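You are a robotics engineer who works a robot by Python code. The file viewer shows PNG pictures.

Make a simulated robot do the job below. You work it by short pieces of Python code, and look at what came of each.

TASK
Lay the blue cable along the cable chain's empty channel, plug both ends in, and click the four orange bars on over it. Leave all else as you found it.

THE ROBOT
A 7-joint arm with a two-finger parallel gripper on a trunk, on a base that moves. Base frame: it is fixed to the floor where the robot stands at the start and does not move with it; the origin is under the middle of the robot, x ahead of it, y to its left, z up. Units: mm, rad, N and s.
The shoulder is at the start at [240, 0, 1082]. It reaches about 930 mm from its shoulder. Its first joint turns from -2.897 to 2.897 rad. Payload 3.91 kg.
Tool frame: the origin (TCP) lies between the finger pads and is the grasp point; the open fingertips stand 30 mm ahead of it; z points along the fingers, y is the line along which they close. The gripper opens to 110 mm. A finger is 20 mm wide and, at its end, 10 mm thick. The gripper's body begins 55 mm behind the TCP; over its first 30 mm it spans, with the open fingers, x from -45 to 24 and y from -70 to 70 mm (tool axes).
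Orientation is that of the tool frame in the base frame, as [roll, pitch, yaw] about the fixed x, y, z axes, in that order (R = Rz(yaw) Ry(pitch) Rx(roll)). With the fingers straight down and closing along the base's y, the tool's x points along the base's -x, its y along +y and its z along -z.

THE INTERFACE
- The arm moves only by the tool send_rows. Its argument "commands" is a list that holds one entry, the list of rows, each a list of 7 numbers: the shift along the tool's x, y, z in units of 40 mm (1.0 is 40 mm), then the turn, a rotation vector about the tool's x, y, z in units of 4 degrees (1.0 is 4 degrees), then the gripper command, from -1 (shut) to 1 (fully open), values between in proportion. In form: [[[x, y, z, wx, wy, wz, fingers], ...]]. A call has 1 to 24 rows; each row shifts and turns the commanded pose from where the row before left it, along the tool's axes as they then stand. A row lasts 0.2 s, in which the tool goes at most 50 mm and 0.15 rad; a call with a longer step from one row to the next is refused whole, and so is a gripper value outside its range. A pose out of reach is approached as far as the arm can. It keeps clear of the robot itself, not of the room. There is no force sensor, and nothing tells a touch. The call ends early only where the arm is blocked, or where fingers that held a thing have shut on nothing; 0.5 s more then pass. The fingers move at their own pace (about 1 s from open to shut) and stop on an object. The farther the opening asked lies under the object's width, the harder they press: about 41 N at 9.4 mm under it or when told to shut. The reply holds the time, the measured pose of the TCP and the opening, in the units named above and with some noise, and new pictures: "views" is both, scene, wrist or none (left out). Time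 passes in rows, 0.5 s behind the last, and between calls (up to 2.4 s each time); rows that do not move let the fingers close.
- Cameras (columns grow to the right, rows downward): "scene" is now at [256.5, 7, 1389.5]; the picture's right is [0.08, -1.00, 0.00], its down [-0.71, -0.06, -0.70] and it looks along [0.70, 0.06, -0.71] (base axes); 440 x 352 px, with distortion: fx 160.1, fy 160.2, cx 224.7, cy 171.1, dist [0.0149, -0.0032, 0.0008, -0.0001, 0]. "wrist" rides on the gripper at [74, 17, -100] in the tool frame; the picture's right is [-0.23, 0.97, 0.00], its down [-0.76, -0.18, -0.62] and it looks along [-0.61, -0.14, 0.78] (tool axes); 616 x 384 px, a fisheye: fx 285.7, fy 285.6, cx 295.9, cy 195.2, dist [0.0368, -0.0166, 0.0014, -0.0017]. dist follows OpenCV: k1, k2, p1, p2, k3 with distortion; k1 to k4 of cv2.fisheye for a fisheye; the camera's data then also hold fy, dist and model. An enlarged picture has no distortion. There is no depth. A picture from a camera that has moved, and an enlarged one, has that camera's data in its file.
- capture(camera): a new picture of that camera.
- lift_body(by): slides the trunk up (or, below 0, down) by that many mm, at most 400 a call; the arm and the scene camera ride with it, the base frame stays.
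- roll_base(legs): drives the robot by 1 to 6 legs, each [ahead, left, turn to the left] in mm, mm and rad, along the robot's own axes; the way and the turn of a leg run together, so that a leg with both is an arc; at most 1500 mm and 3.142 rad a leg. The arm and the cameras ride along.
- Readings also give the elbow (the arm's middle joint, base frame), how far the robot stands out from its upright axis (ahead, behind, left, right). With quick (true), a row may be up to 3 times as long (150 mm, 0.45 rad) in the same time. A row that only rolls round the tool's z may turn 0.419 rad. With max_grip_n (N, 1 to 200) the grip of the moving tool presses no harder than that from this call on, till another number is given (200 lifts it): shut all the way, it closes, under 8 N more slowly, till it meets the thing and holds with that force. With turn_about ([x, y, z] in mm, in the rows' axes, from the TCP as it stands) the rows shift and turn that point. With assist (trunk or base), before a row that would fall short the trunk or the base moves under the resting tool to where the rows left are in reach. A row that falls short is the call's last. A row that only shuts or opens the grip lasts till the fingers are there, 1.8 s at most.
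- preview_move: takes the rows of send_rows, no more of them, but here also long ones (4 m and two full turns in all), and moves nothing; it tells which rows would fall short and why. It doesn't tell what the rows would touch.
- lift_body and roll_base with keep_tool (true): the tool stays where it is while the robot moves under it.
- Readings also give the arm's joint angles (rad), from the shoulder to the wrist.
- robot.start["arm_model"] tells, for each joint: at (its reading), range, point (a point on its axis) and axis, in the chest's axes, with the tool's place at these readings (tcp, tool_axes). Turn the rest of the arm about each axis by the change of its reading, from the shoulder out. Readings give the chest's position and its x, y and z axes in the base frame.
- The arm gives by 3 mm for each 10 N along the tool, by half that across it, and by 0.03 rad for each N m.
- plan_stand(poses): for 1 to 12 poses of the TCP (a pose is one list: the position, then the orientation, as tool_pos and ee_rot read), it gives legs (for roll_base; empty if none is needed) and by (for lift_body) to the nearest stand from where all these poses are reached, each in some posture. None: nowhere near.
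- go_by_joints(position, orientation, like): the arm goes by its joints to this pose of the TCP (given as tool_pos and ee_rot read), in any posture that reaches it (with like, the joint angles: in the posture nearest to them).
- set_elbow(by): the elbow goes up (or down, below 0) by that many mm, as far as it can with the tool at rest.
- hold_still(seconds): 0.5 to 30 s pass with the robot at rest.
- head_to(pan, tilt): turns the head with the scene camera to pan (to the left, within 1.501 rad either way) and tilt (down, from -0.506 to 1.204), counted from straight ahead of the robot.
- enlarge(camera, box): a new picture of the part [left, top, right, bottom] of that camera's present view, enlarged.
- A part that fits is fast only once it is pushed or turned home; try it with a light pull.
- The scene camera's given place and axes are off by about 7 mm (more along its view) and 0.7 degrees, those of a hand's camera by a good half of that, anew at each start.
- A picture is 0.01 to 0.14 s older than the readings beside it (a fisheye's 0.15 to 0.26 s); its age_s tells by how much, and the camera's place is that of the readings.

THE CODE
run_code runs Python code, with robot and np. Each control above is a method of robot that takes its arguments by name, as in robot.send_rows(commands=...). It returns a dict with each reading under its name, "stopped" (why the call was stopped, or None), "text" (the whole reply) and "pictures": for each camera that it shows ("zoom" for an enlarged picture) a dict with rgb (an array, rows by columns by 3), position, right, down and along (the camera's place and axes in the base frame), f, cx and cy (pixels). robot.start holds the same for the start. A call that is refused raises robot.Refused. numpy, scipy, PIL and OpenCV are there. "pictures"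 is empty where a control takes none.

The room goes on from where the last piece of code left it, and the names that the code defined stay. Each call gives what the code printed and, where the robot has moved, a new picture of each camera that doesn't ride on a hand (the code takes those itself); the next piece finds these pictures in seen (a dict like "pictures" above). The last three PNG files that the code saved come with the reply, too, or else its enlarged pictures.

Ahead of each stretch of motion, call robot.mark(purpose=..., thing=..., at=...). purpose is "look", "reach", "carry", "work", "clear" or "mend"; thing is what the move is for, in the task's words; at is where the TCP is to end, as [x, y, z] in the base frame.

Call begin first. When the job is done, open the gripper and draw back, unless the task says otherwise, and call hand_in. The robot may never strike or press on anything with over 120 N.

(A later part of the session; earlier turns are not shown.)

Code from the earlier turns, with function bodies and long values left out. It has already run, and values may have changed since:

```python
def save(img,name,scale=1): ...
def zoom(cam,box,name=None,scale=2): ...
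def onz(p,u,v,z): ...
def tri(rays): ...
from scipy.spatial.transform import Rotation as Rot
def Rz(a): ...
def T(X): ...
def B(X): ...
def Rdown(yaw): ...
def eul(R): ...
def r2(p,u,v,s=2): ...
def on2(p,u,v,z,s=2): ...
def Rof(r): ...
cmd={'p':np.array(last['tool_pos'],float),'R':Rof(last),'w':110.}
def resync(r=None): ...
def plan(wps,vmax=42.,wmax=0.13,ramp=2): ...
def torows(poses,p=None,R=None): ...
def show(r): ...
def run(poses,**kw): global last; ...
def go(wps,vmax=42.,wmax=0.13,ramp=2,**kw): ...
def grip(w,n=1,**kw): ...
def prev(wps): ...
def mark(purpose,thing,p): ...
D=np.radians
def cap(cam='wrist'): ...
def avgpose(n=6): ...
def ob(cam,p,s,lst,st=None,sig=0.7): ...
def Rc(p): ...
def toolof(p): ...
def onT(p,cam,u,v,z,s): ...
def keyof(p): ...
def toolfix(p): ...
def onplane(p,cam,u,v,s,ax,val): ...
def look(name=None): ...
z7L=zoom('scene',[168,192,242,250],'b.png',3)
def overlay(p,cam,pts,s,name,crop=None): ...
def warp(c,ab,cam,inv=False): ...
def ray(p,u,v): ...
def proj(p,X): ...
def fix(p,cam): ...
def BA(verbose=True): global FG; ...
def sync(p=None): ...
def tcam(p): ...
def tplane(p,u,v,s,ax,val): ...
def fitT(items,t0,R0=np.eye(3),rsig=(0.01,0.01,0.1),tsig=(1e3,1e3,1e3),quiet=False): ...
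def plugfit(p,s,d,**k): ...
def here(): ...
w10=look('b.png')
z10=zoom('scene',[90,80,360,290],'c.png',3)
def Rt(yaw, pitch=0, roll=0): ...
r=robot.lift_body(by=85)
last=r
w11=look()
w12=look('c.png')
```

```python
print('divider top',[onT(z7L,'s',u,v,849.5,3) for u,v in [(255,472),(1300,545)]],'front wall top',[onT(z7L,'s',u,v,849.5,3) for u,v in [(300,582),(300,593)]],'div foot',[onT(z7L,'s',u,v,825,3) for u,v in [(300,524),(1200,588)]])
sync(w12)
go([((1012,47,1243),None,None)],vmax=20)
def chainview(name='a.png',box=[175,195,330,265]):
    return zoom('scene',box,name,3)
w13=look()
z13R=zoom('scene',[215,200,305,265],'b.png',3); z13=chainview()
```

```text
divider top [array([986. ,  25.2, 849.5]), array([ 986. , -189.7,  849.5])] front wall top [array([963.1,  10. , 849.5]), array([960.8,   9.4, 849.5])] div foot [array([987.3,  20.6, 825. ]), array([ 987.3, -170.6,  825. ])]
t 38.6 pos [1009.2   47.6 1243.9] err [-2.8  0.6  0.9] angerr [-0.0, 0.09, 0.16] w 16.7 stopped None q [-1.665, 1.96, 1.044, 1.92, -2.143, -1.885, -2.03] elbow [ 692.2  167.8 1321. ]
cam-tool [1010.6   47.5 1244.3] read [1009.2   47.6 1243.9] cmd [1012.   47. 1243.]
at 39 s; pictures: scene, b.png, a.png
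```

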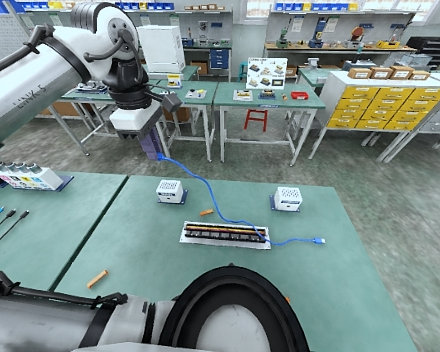

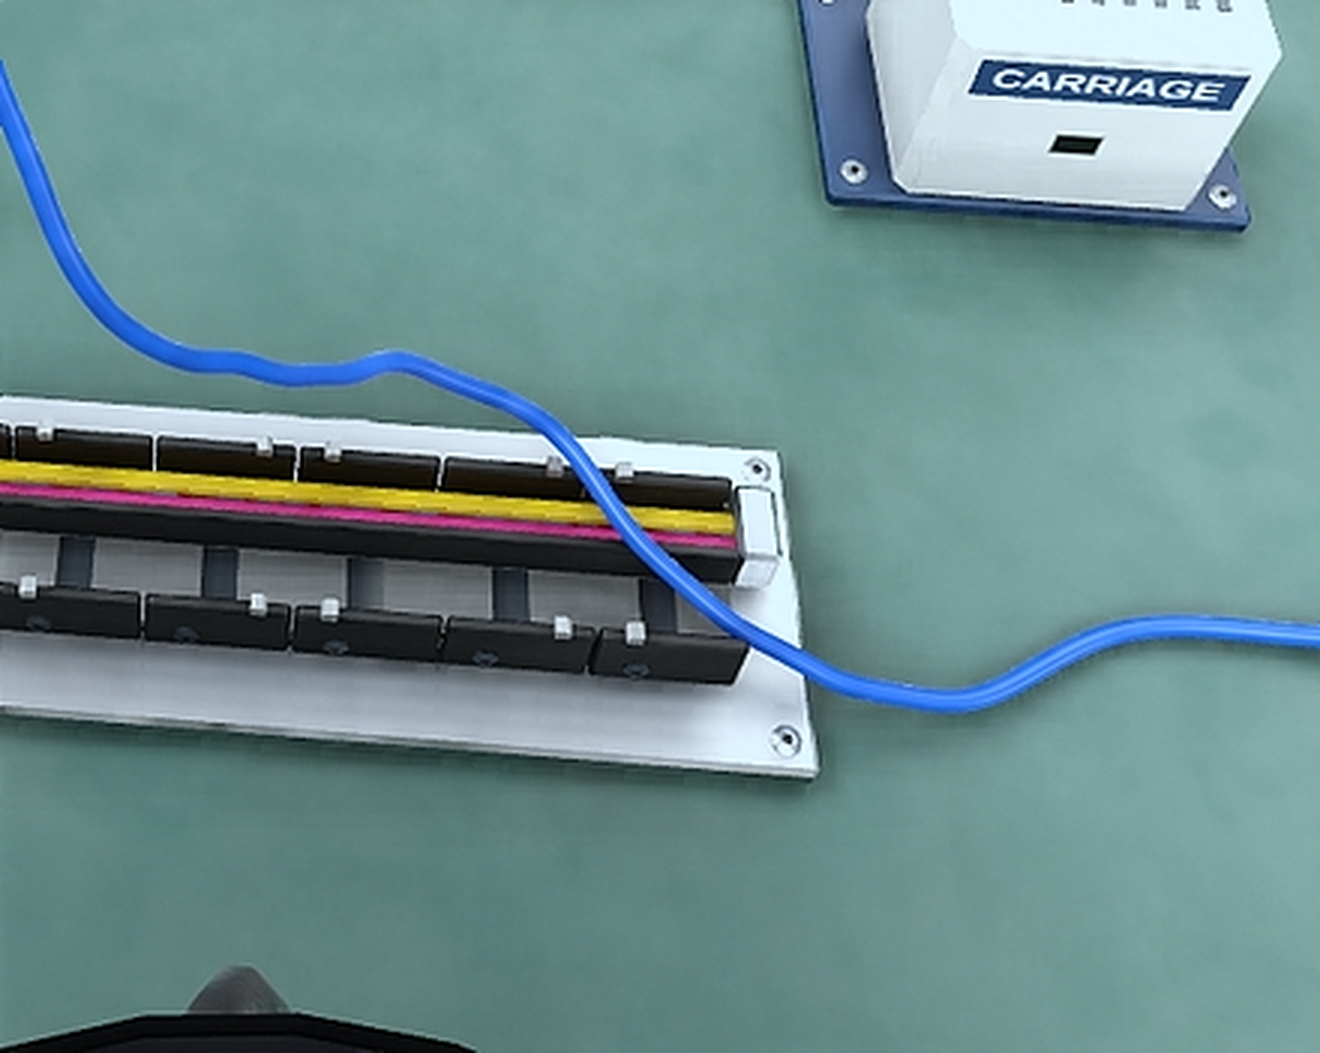

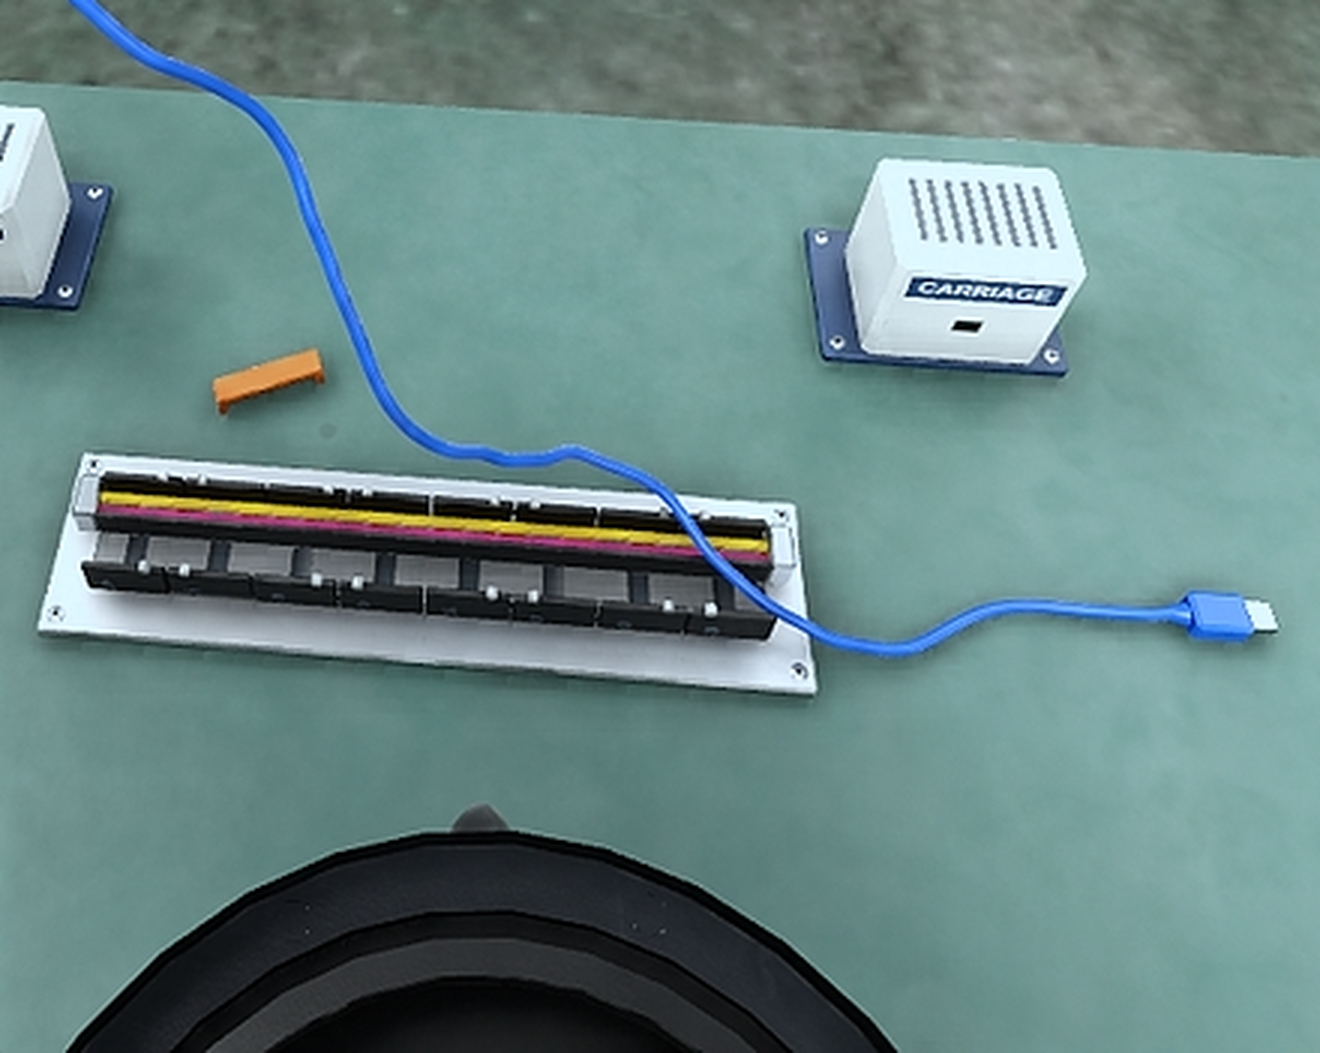

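```python
sync(w13)
go([((1065,44,1238),None,None),((1072,60,1205),None,None)],vmax=20)
w14=look()
z14R=zoom('scene',[215,200,305,265],'b.png',3)
```

```text
t 40.7 pos [1069.9   59.5 1204.1] err [-2.1 -0.5 -0.9] angerr [-0.0, 0.09, 0.16] w 16.7 stopped None q [-1.513, 1.895, 1.173, 1.819, -1.998, -1.852, -2.012] elbow [ 748.4  176.3 1293.6]
cam-tool [1071.8   59.3 1202.6] read [1069.9   59.5 1204.1] cmd [1072.   60. 1205.]
at 41 s; pictures: scene, b.png
```

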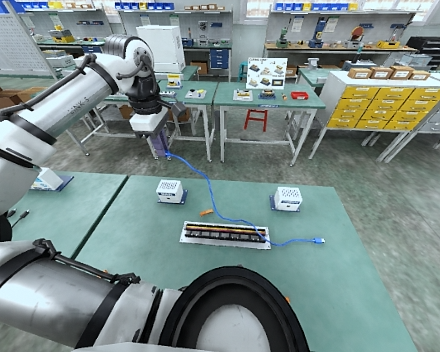

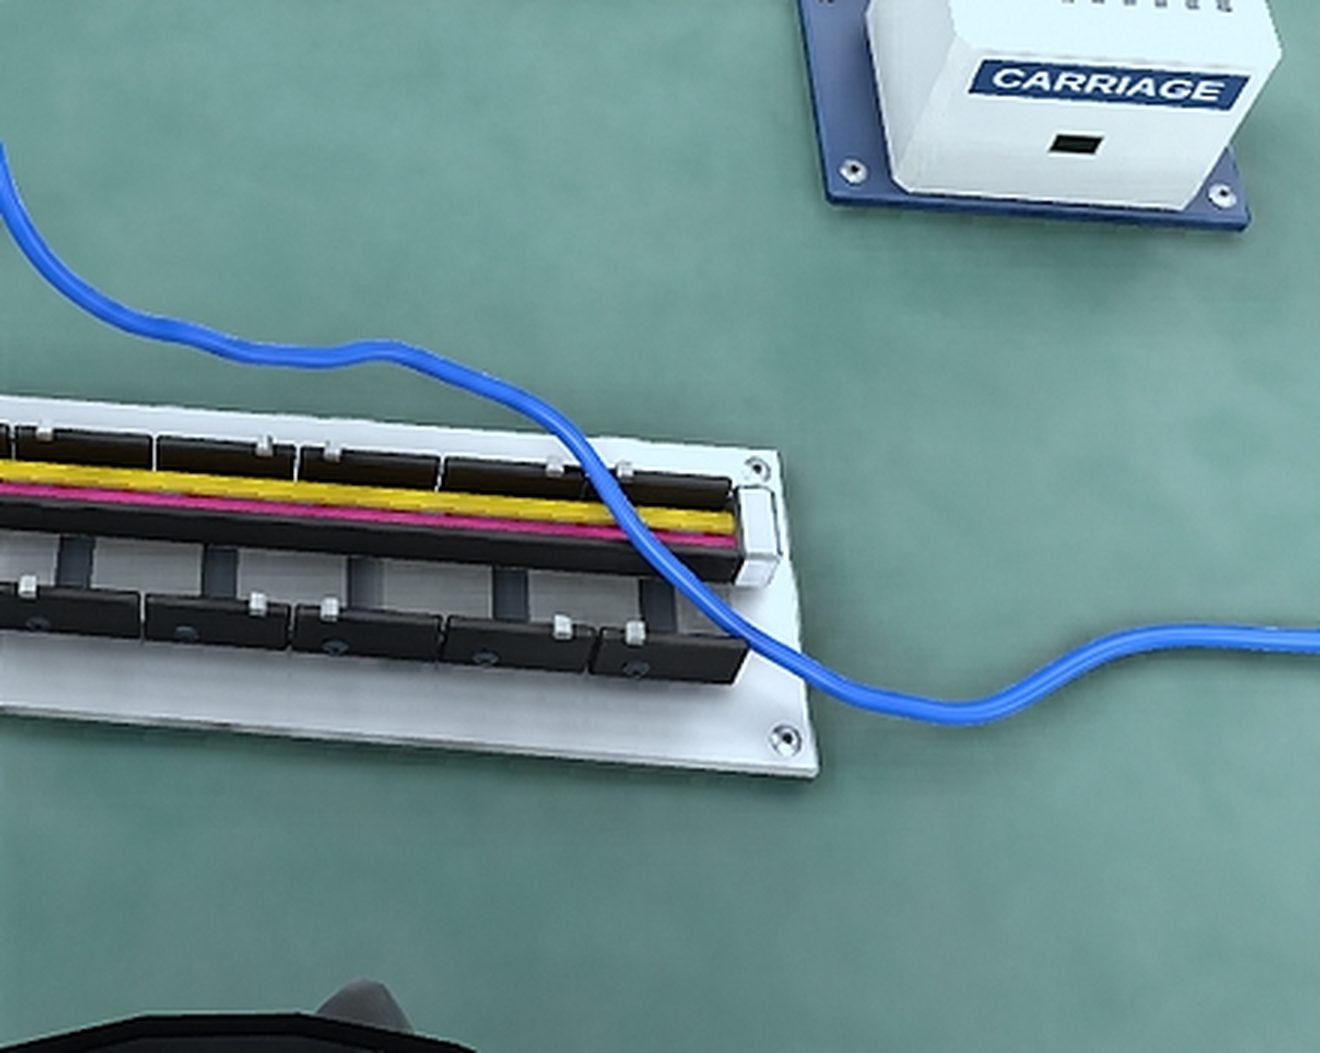

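```python
z14c=zoom('scene',[250,225,285,253],'a.png',2)
w14z=zoom('wrist',[220,0,400,90],'b.png',1.5)
```

```text
at 41 s; pictures: a.png, b.png
```

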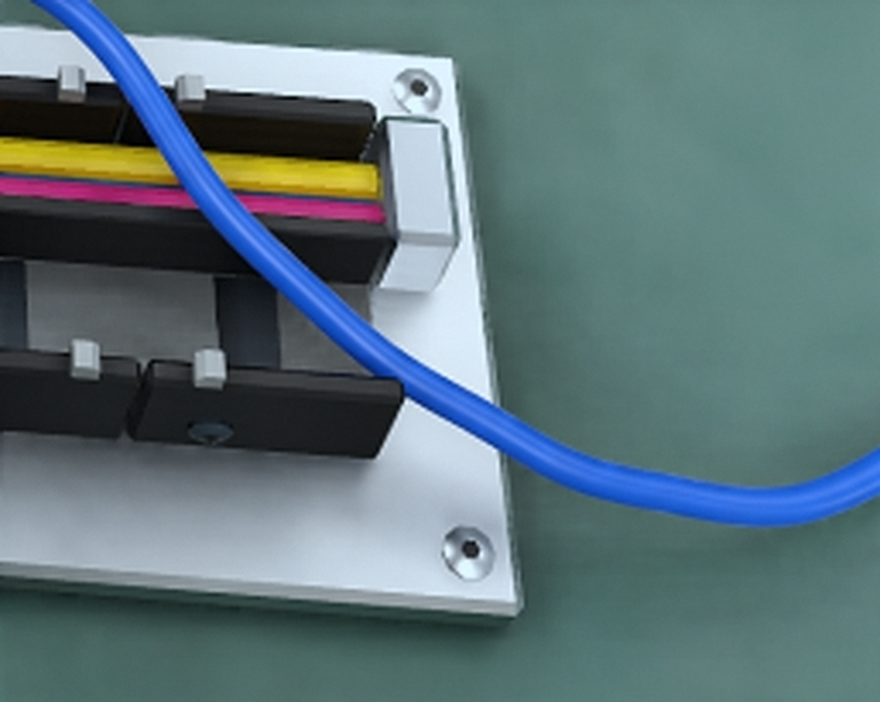

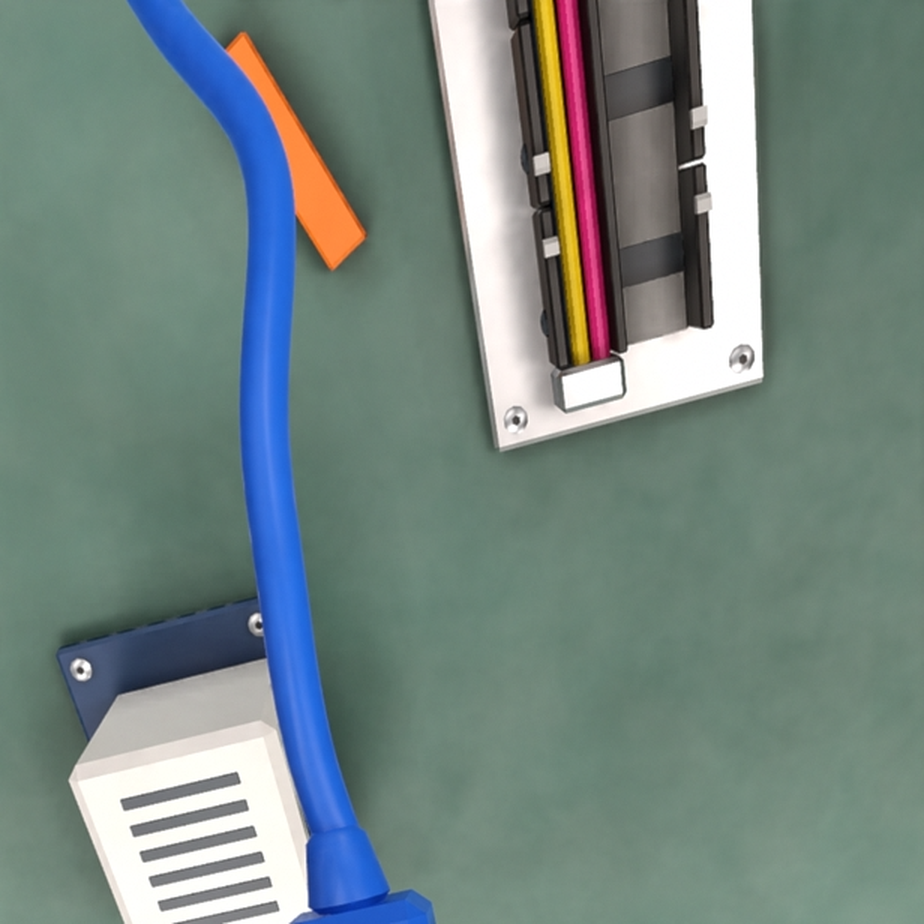

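```python
sync(w14)
prev([((975,74,1204),None,None),((885,68,1200),None,None)])
go([((975,74,1204),None,None),((885,68,1200),None,None)],vmax=25)
w15=look()
z15R=zoom('scene',[205,200,295,265],'b.png',3)
z15c=zoom('scene',[235,218,280,254],'a.png',2)
```

```text
every row is in reach
t 43.2 pos [ 883.3   66.9 1201.7] err [-1.7 -1.1  1.7] angerr [-0.06, 0.03, 0.27] w 16.7 stopped None q [-2.035, 1.787, 0.915, 2.234, -2.176, -1.915, -1.958] elbow [ 563.7  163.  1266.4]
cam-tool [ 885.5   67.2 1201.1] read [ 883.3   66.9 1201.7] cmd [ 885.   68. 1200.]
at 43 s; pictures: scene, b.png, a.png
```

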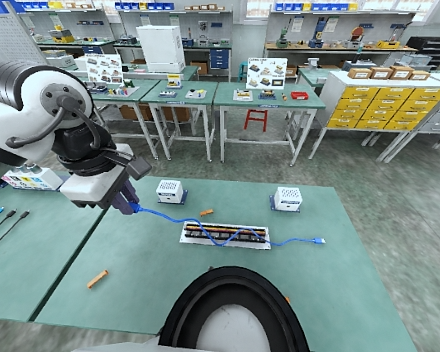

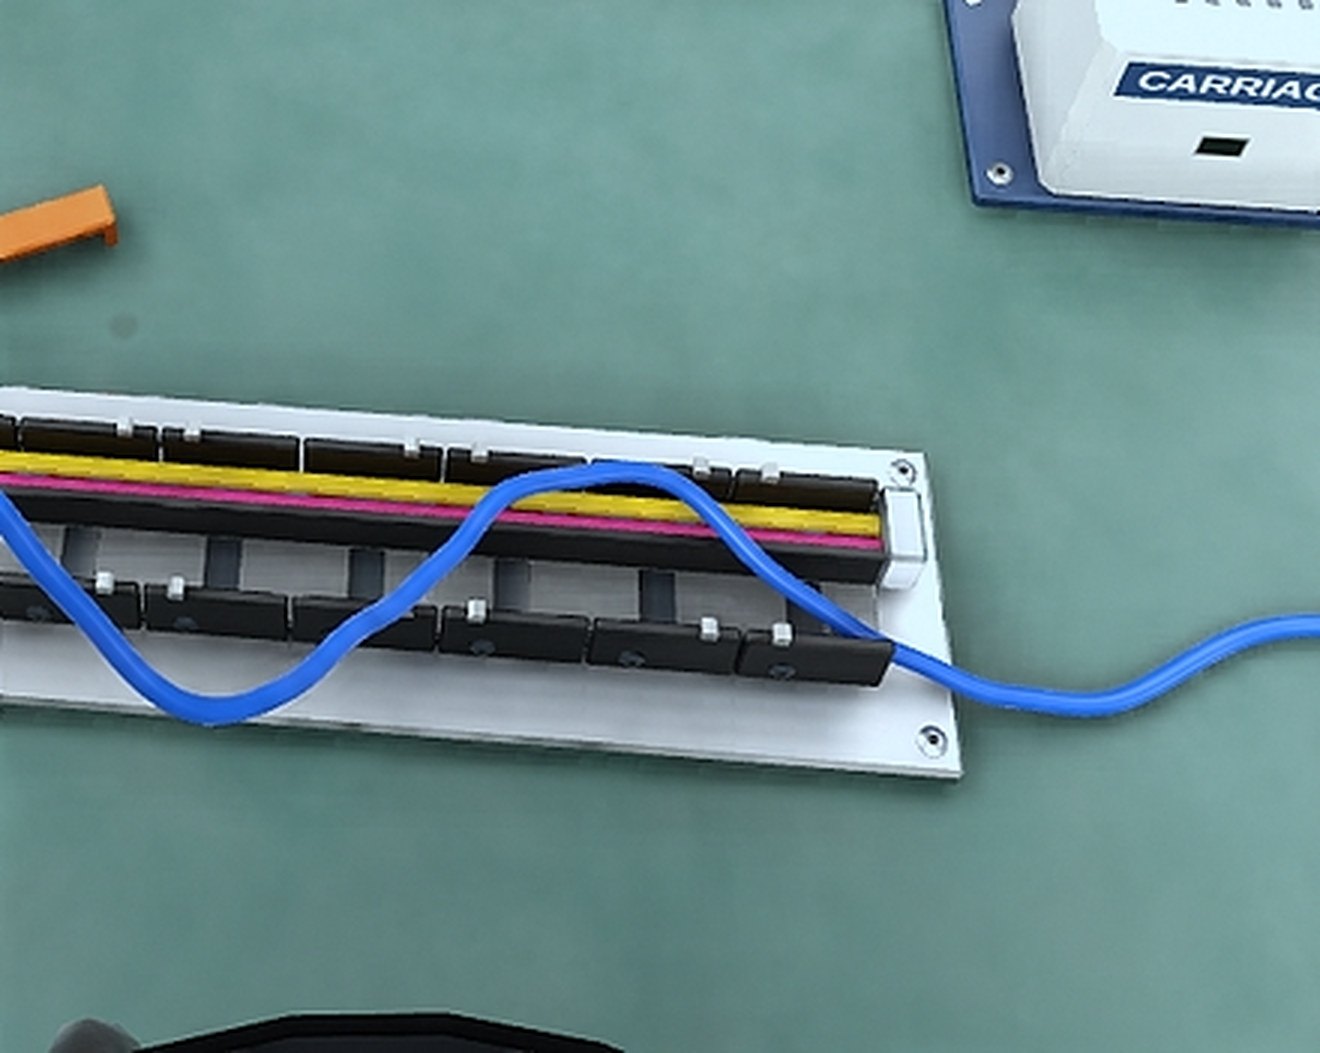

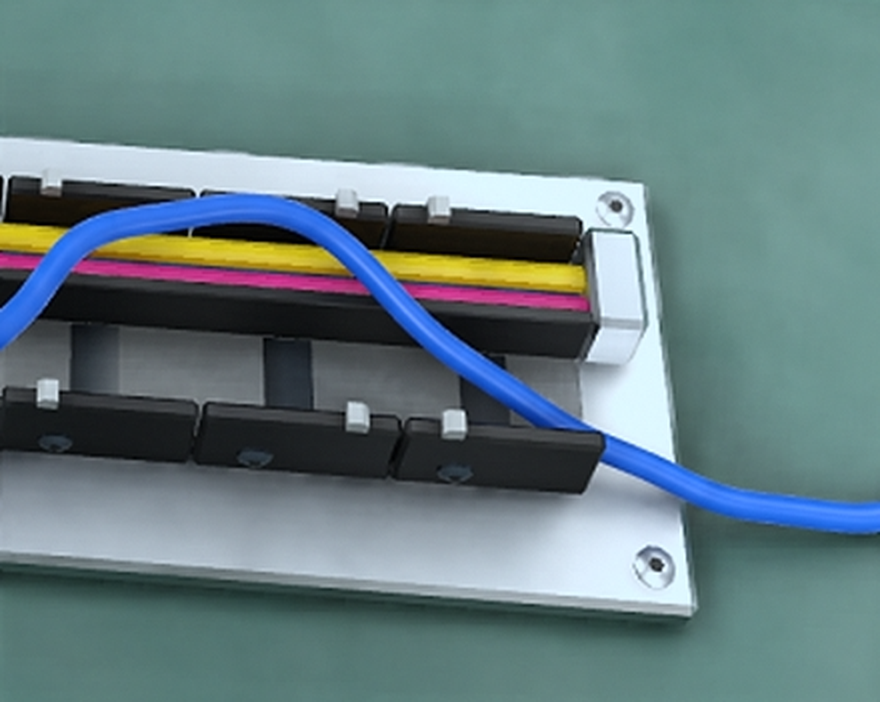

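```python
sync(w15)
prev([((805,90,1165),Rt(100),None)])
go([((805,90,1165),Rt(100),None)],vmax=22)
w16=look()
z16R=zoom('scene',[185,195,330,290],'b.png',3)
z16c=zoom('scene',[232,218,282,258],'a.png',2)
```

```text
would fall short: row 1 (row 1: the arm would meet the robot's body; short by 90.0 mm and 0.175 rad; another posture of the arm reaches the last pose; with assist the robot looks for a place from which the rows are in reach)
t 44.0 pos [ 877.    68.9 1199.2] err [ 72.  -21.1  34.2] angerr [0.23, -0.01, -9.32] w 16.7 stopped None q [-2.033, 1.751, 0.899, 2.244, -2.164, -1.948, -1.976] elbow [ 563.8  168.2 1251.3]
cam-tool [ 878.3   69.4 1197.9] read [ 877.    68.9 1199.2] cmd [ 805.   90. 1165.]
at 44 s; pictures: scene, b.png, a.png
```

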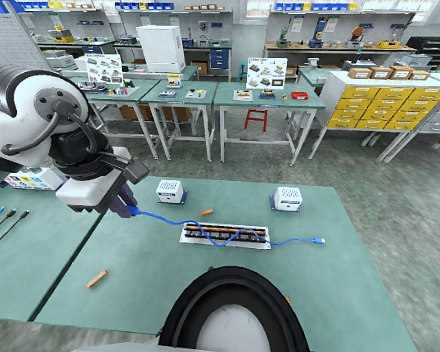

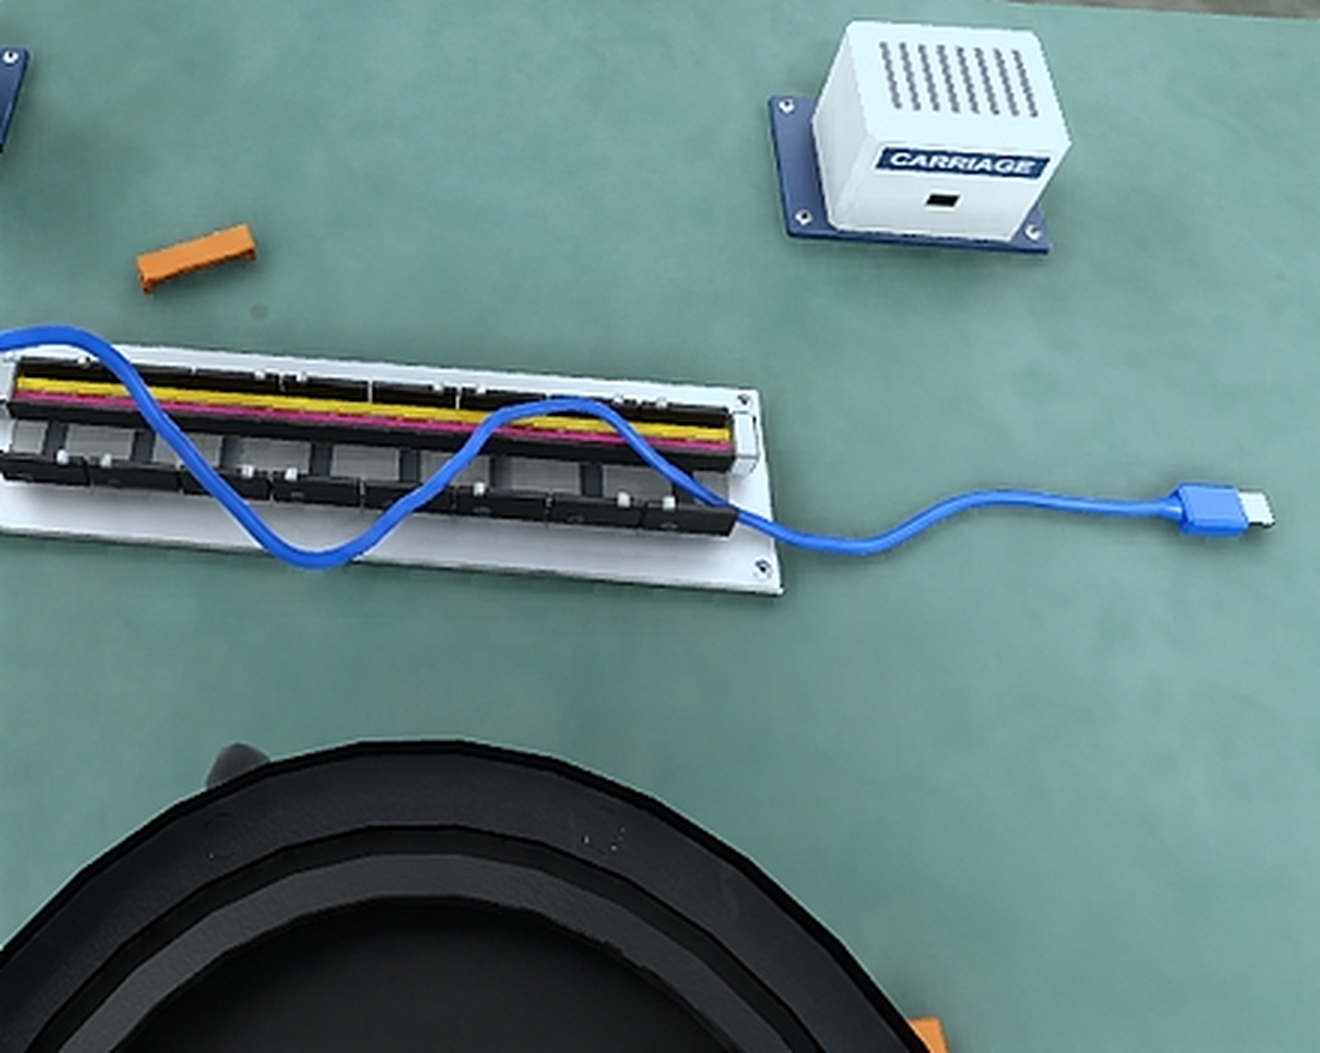

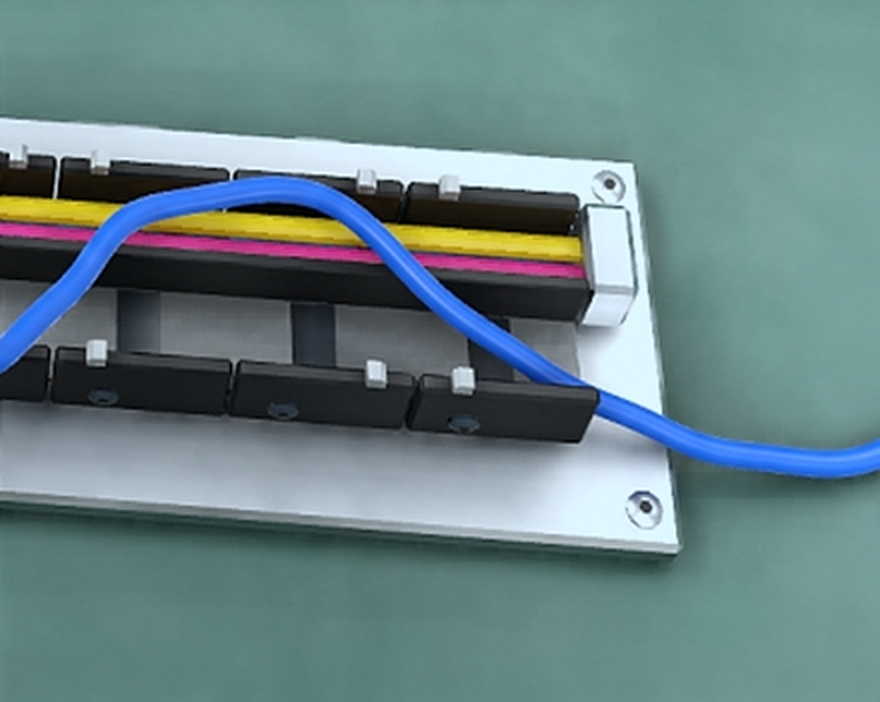

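```python
print(last['text'][:400])
def run(poses,**kw):
    global last
    for i in range(0,len(poses),24):
        ch=poses[i:i+24]
        r=robot.send_rows(commands=[torows(ch)],**kw); last=r
        cmd['p'],cmd['R'],cmd['w']=ch[-1]
        show(r)
        if r['stopped'] or np.linalg.norm(cmd['p']-r['tool_pos'])>15:
            print('SHORT',r['text']); resync(); raise RuntimeError('move fell short')
    return r
resync()
for p in [(830,110,1140),(800,110,1120),(820,130,1100),(850,110,1160)]:
    print(p,end=' '); prev([(p,Rt(100),None)])
```

```text
clock: 44.0
tool_pos: [868.6, 139.6, 1199.2]
ee_rot: [-3.141, 0.004, -1.478]
width: 16.7
joint angles: [-2.033, 1.751, 0.899, 2.244, -2.164, -1.948, -1.976]
elbow: [548.3, 213.3, 1251.3]
out of reach, approached as far as the arm can: row 2 (row 2: the arm would meet the robot's body; short by 11.0 mm and 0.017 rad)
joints allow a turn about the tool's z of: [4.887, 0.0]
trunk travel left (down, u
(830, 110, 1140) would fall short: row 1 (row 1: the arm would meet the robot's body; short by 86.0 mm and 0.175 rad; another posture of the arm reaches the last pose; with assist the robot looks for a place from which the rows are in reach)
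(800, 110, 1120) would fall short: row 1 (row 1: the arm would meet the robot's body; short by 117.0 mm and 0.157 rad; another posture of the arm reaches the last pose; with assist the robot looks for a place from which the rows are in reach)
(820, 130, 1100) would fall short: row 1 (row 1: the arm would meet the robot's body; short by 108.0 mm and 0.14 rad; another posture of the arm reaches the last pose; with assist the robot looks for a place from which the rows are in reach)
(850, 110, 1160) would fall short: row 1 (row 1: the arm would meet the robot's body; short by 62.0 mm and 0.175 rad; another posture of the arm reaches the last pose; with assist the robot looks for a place from which the rows are in reach)
at 44 s; pictures: scene
```

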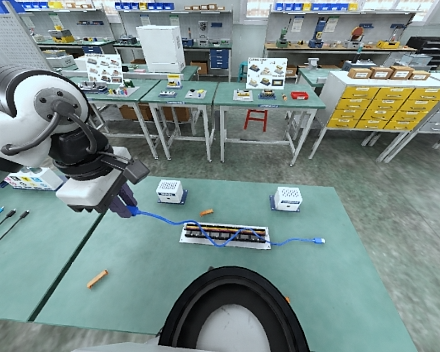

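```python
r=robot.roll_base(legs=[[-75,-3,0]]); last=r; resync(); show(r)
w17=look()
z17R=zoom('scene',[185,180,330,275],'b.png',3)
z17c=zoom('scene',[230,200,280,240],'a.png',2)
```

```text
t 45.9 pos [ 800.8   65.4 1198.5] err [0. 0. 0.] angerr [0.0, 0.0, 0.0] w 16.7 stopped None q [-2.0, 1.71, 0.881, 2.244, -2.15, -1.99, -2.007] elbow [ 497.4  173.6 1239.6]
cam-tool [ 802.8   65.2 1197.9] read [ 800.8   65.4 1198.5] cmd [ 800.8   65.4 1198.5]
at 46 s; pictures: scene, b.png, a.png
```

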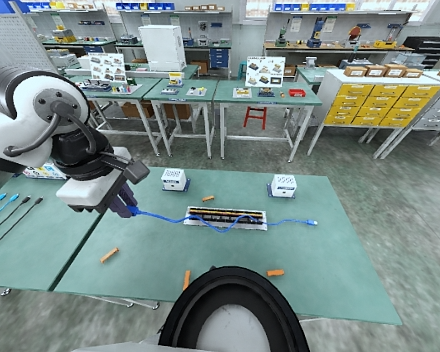

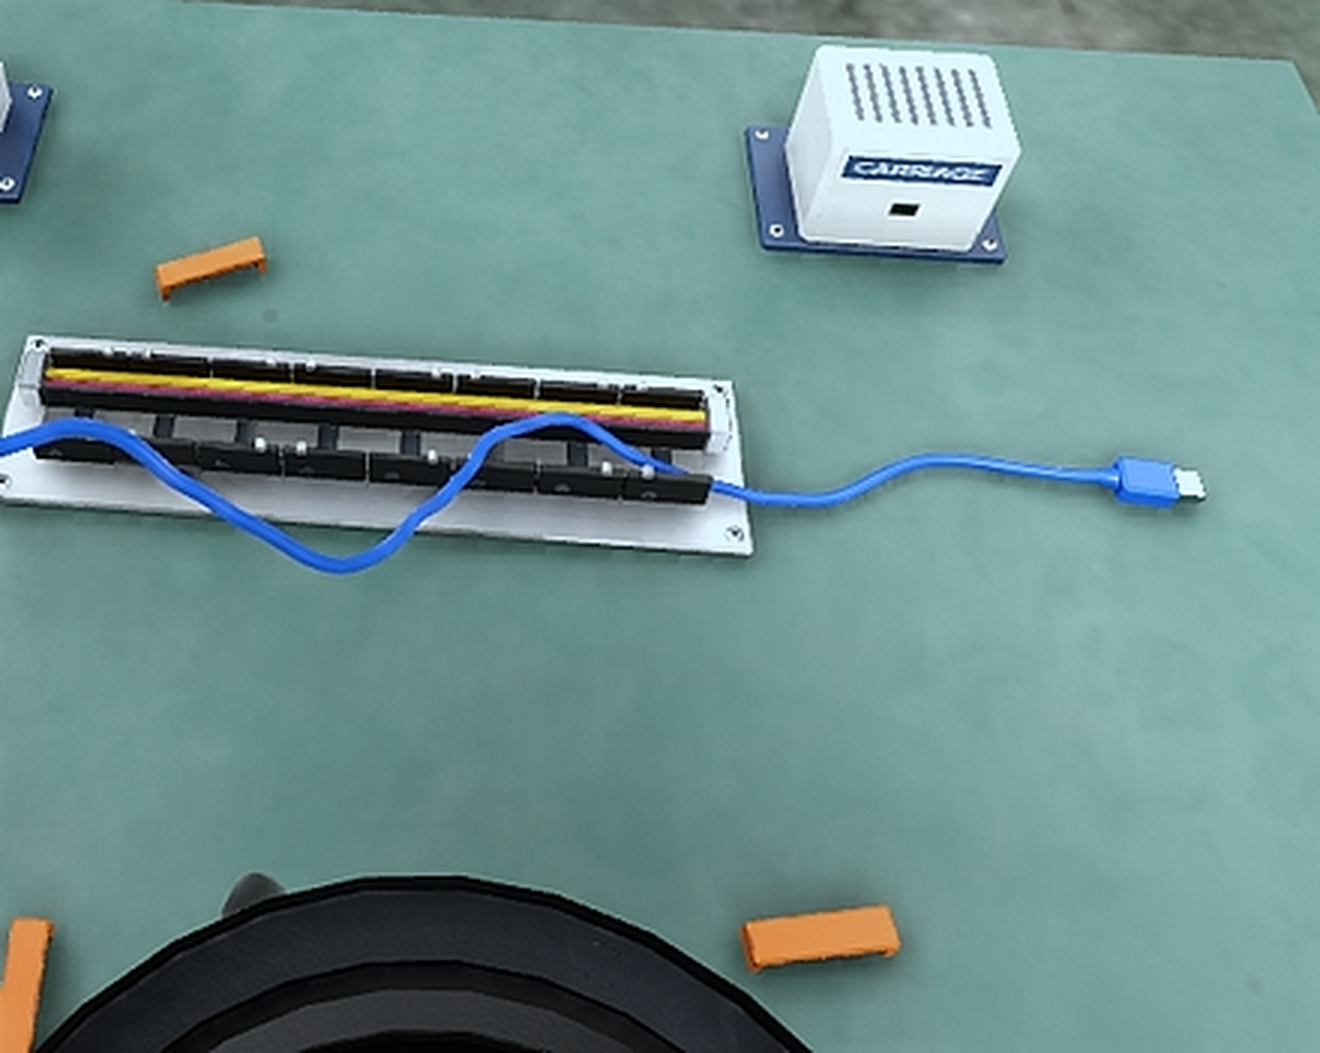

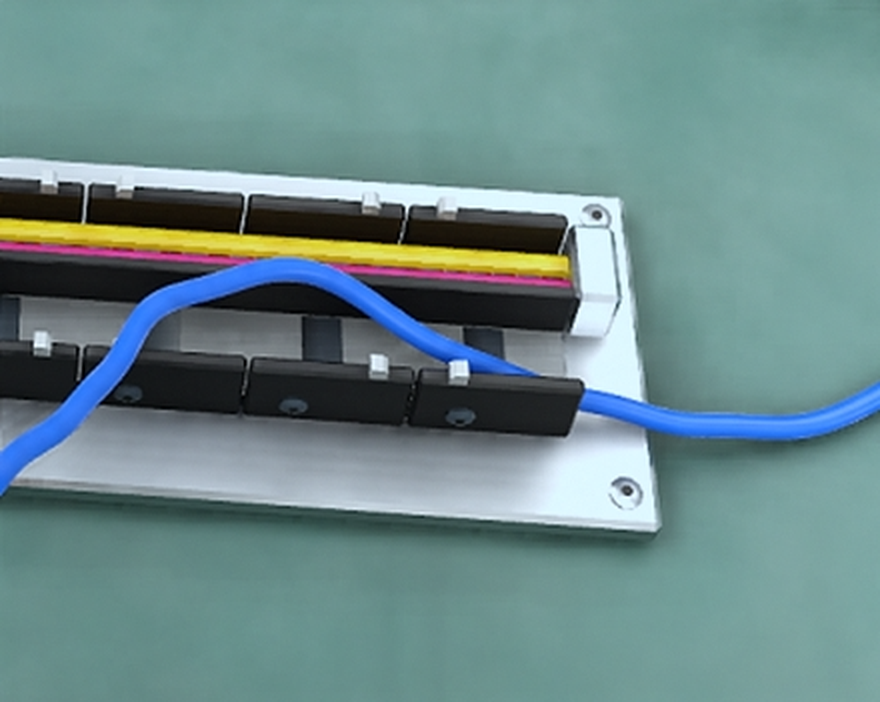

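```python
def ok(wps):
    R=cmd['R'];ps=[]
    for p,Q,w in wps:
        R=R if Q is None else Q; ps.append((B(p),R,cmd['w']))
    t=robot.preview_move(commands=[torows(ps)])['text']
    if 'every row' not in t: print(t)
    return 'every row' in t
mark('carry','blue cable',(972,250,880))
for p in [(815,98,1150),(825,100,1150),(835,102,1150)]:
    if ok([(p,Rt(96),None)]):
        go([(p,Rt(96),None)],vmax=20); break
w18=look()
z18R=zoom('scene',[185,180,330,275],'b.png',3)
z18c=zoom('scene',[225,200,275,240],'a.png',2)
```

```text
t 48.2 pos [ 816.    98.6 1149.4] err [ 1.   0.6 -0.6] angerr [-0.17, 0.01, 0.0] w 16.7 stopped None q [-2.025, 1.66, 1.037, 2.238, -1.993, -1.92, -1.995] elbow [ 490.9  174.6 1216.8]
cam-tool [ 818.9   98.3 1148. ] read [ 816.    98.6 1149.4] cmd [ 815.   98. 1150.]
at 48 s; pictures: scene, b.png, a.png
```

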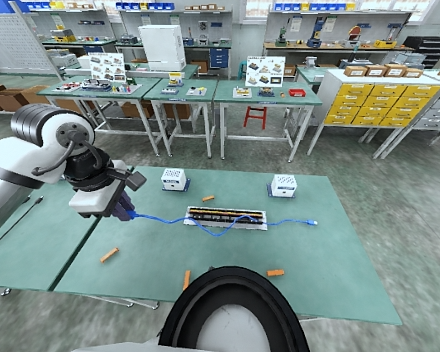

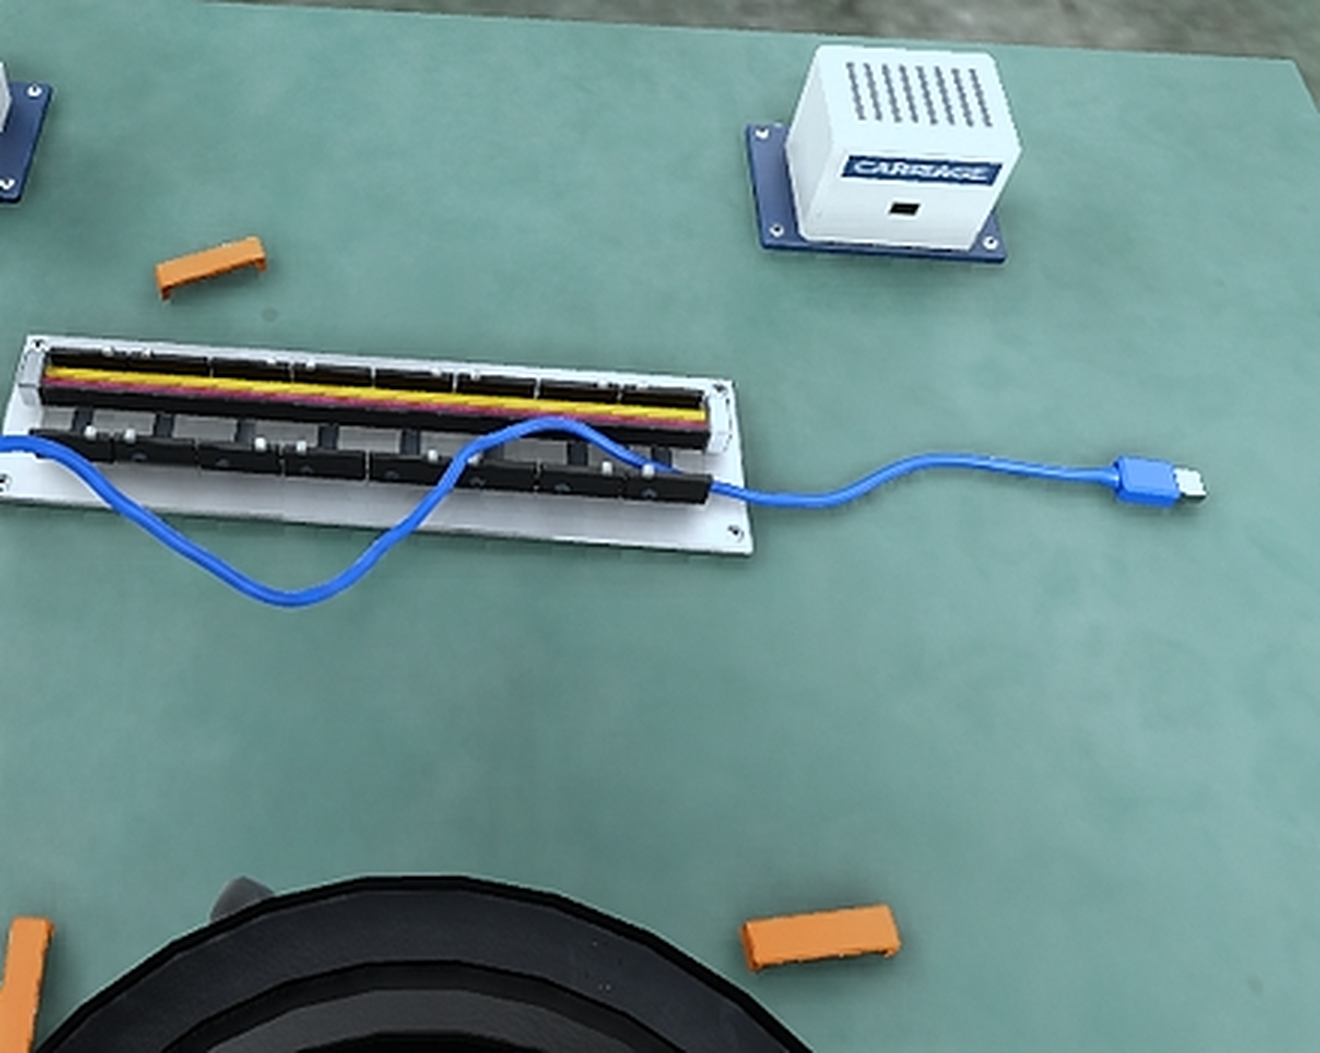

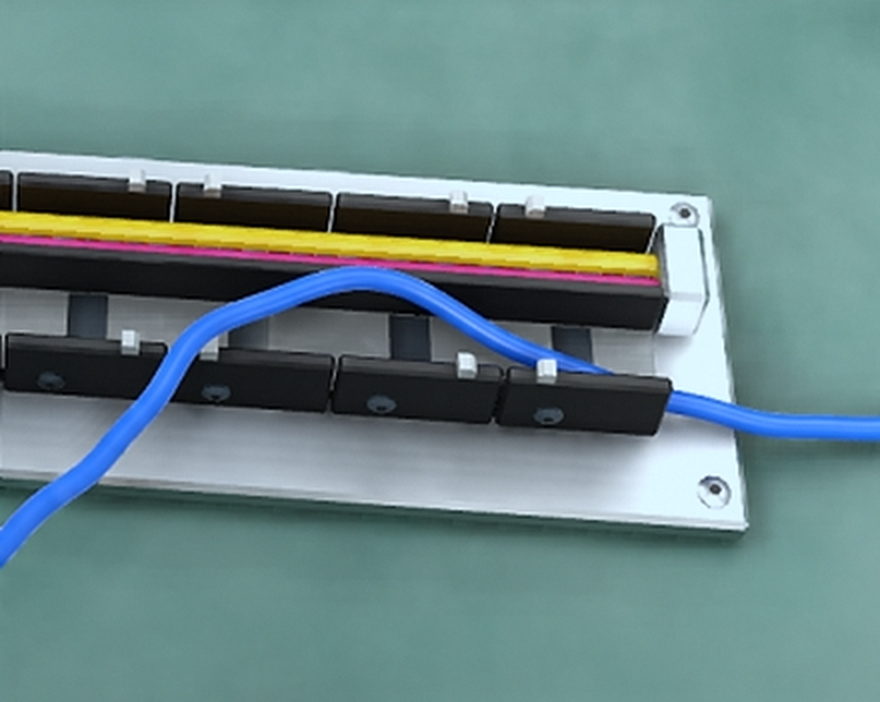

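```python
sync(w18)
p=(832,118,1095)
if ok([(p,Rt(96),None)]): go([(p,Rt(96),None)],vmax=20)
w19=look()
z19R=zoom('scene',[165,180,310,275],'b.png',3)
z19c=zoom('scene',[225,200,275,240],'a.png',2)
```

```text
t 49.6 pos [ 832.5  117.9 1094.5] err [ 0.5 -0.1 -0.5] angerr [-0.17, 0.01, 0.0] w 16.7 stopped None q [-2.042, 1.653, 1.21, 2.243, -1.868, -1.796, -1.93] elbow [ 486.9  174.8 1208.3]
cam-tool [ 833.4  117.8 1093.9] read [ 832.5  117.9 1094.5] cmd [ 832.  118. 1095.]
at 50 s; pictures: scene, b.png, a.png
```

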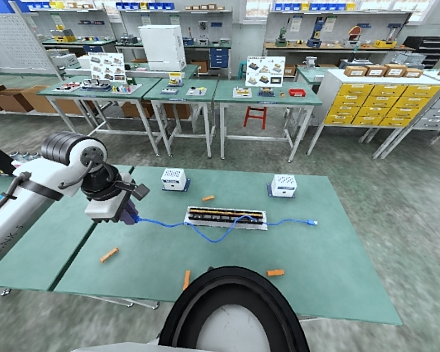

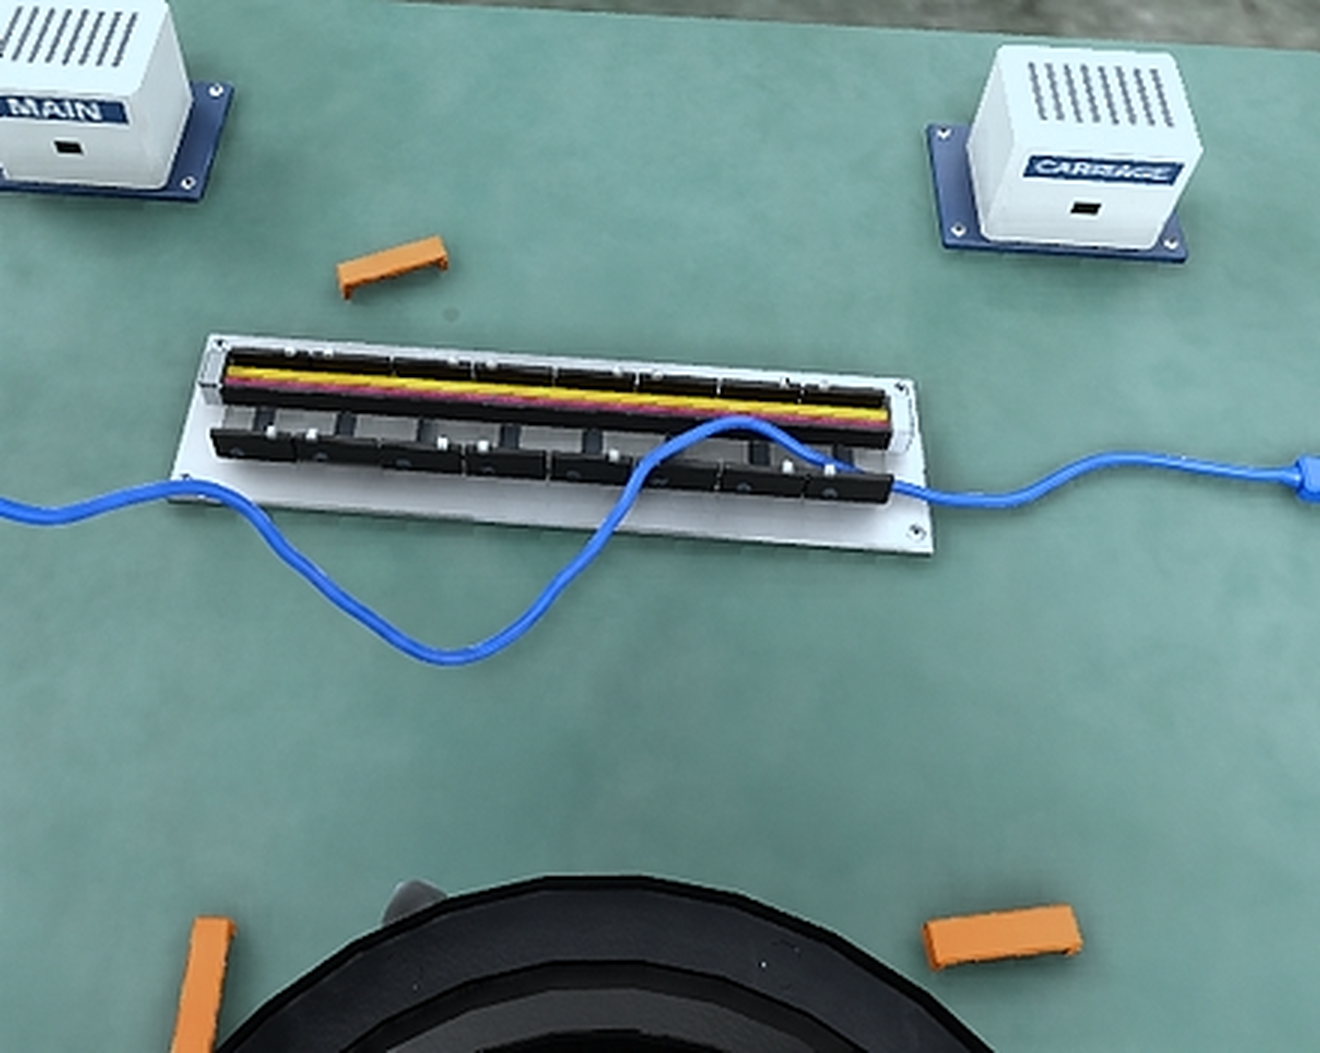

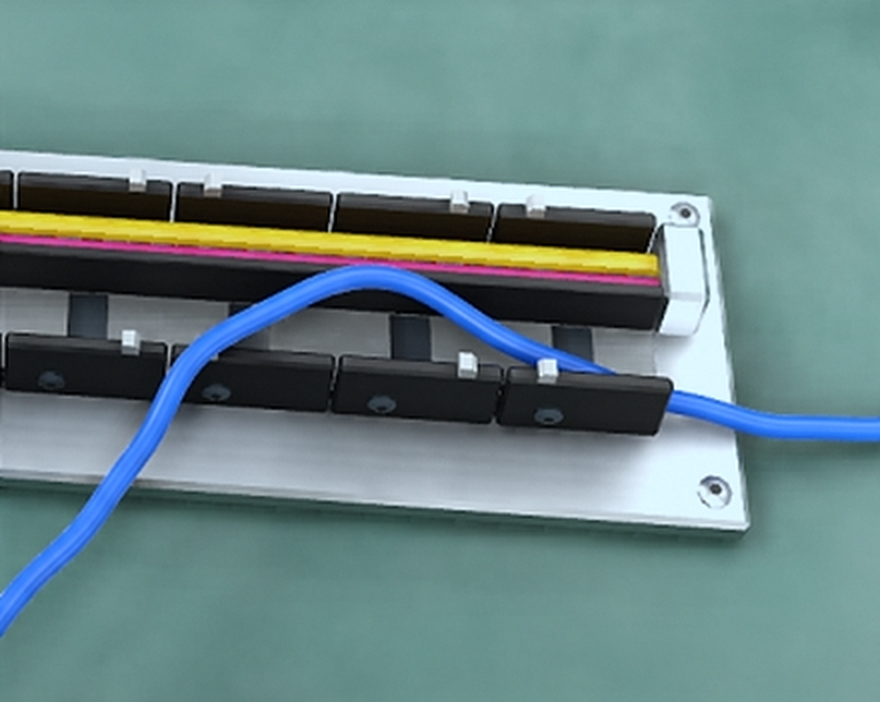

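```python
sync(w19)
p=(965,155,1100)
if ok([(p,Rt(90),None)]): go([(p,Rt(90),None)],vmax=22)
w20=look()
z20R=zoom('scene',[165,170,310,265],'b.png',3)
z20c=zoom('scene',[205,195,270,247],'a.png',2)
```

```text
t 51.7 pos [ 964.7  153.9 1097.7] err [-0.3 -1.1 -2.3] angerr [-0.17, 0.03, -0.13] w 16.7 stopped None q [-1.691, 1.749, 1.349, 1.852, -1.81, -1.728, -1.775] elbow [ 610.4  193.8 1239.7]
cam-tool [ 967.2  153.6 1097.5] read [ 964.7  153.9 1097.7] cmd [ 965.  155. 1100.]
at 52 s; pictures: scene, b.png, a.png
```

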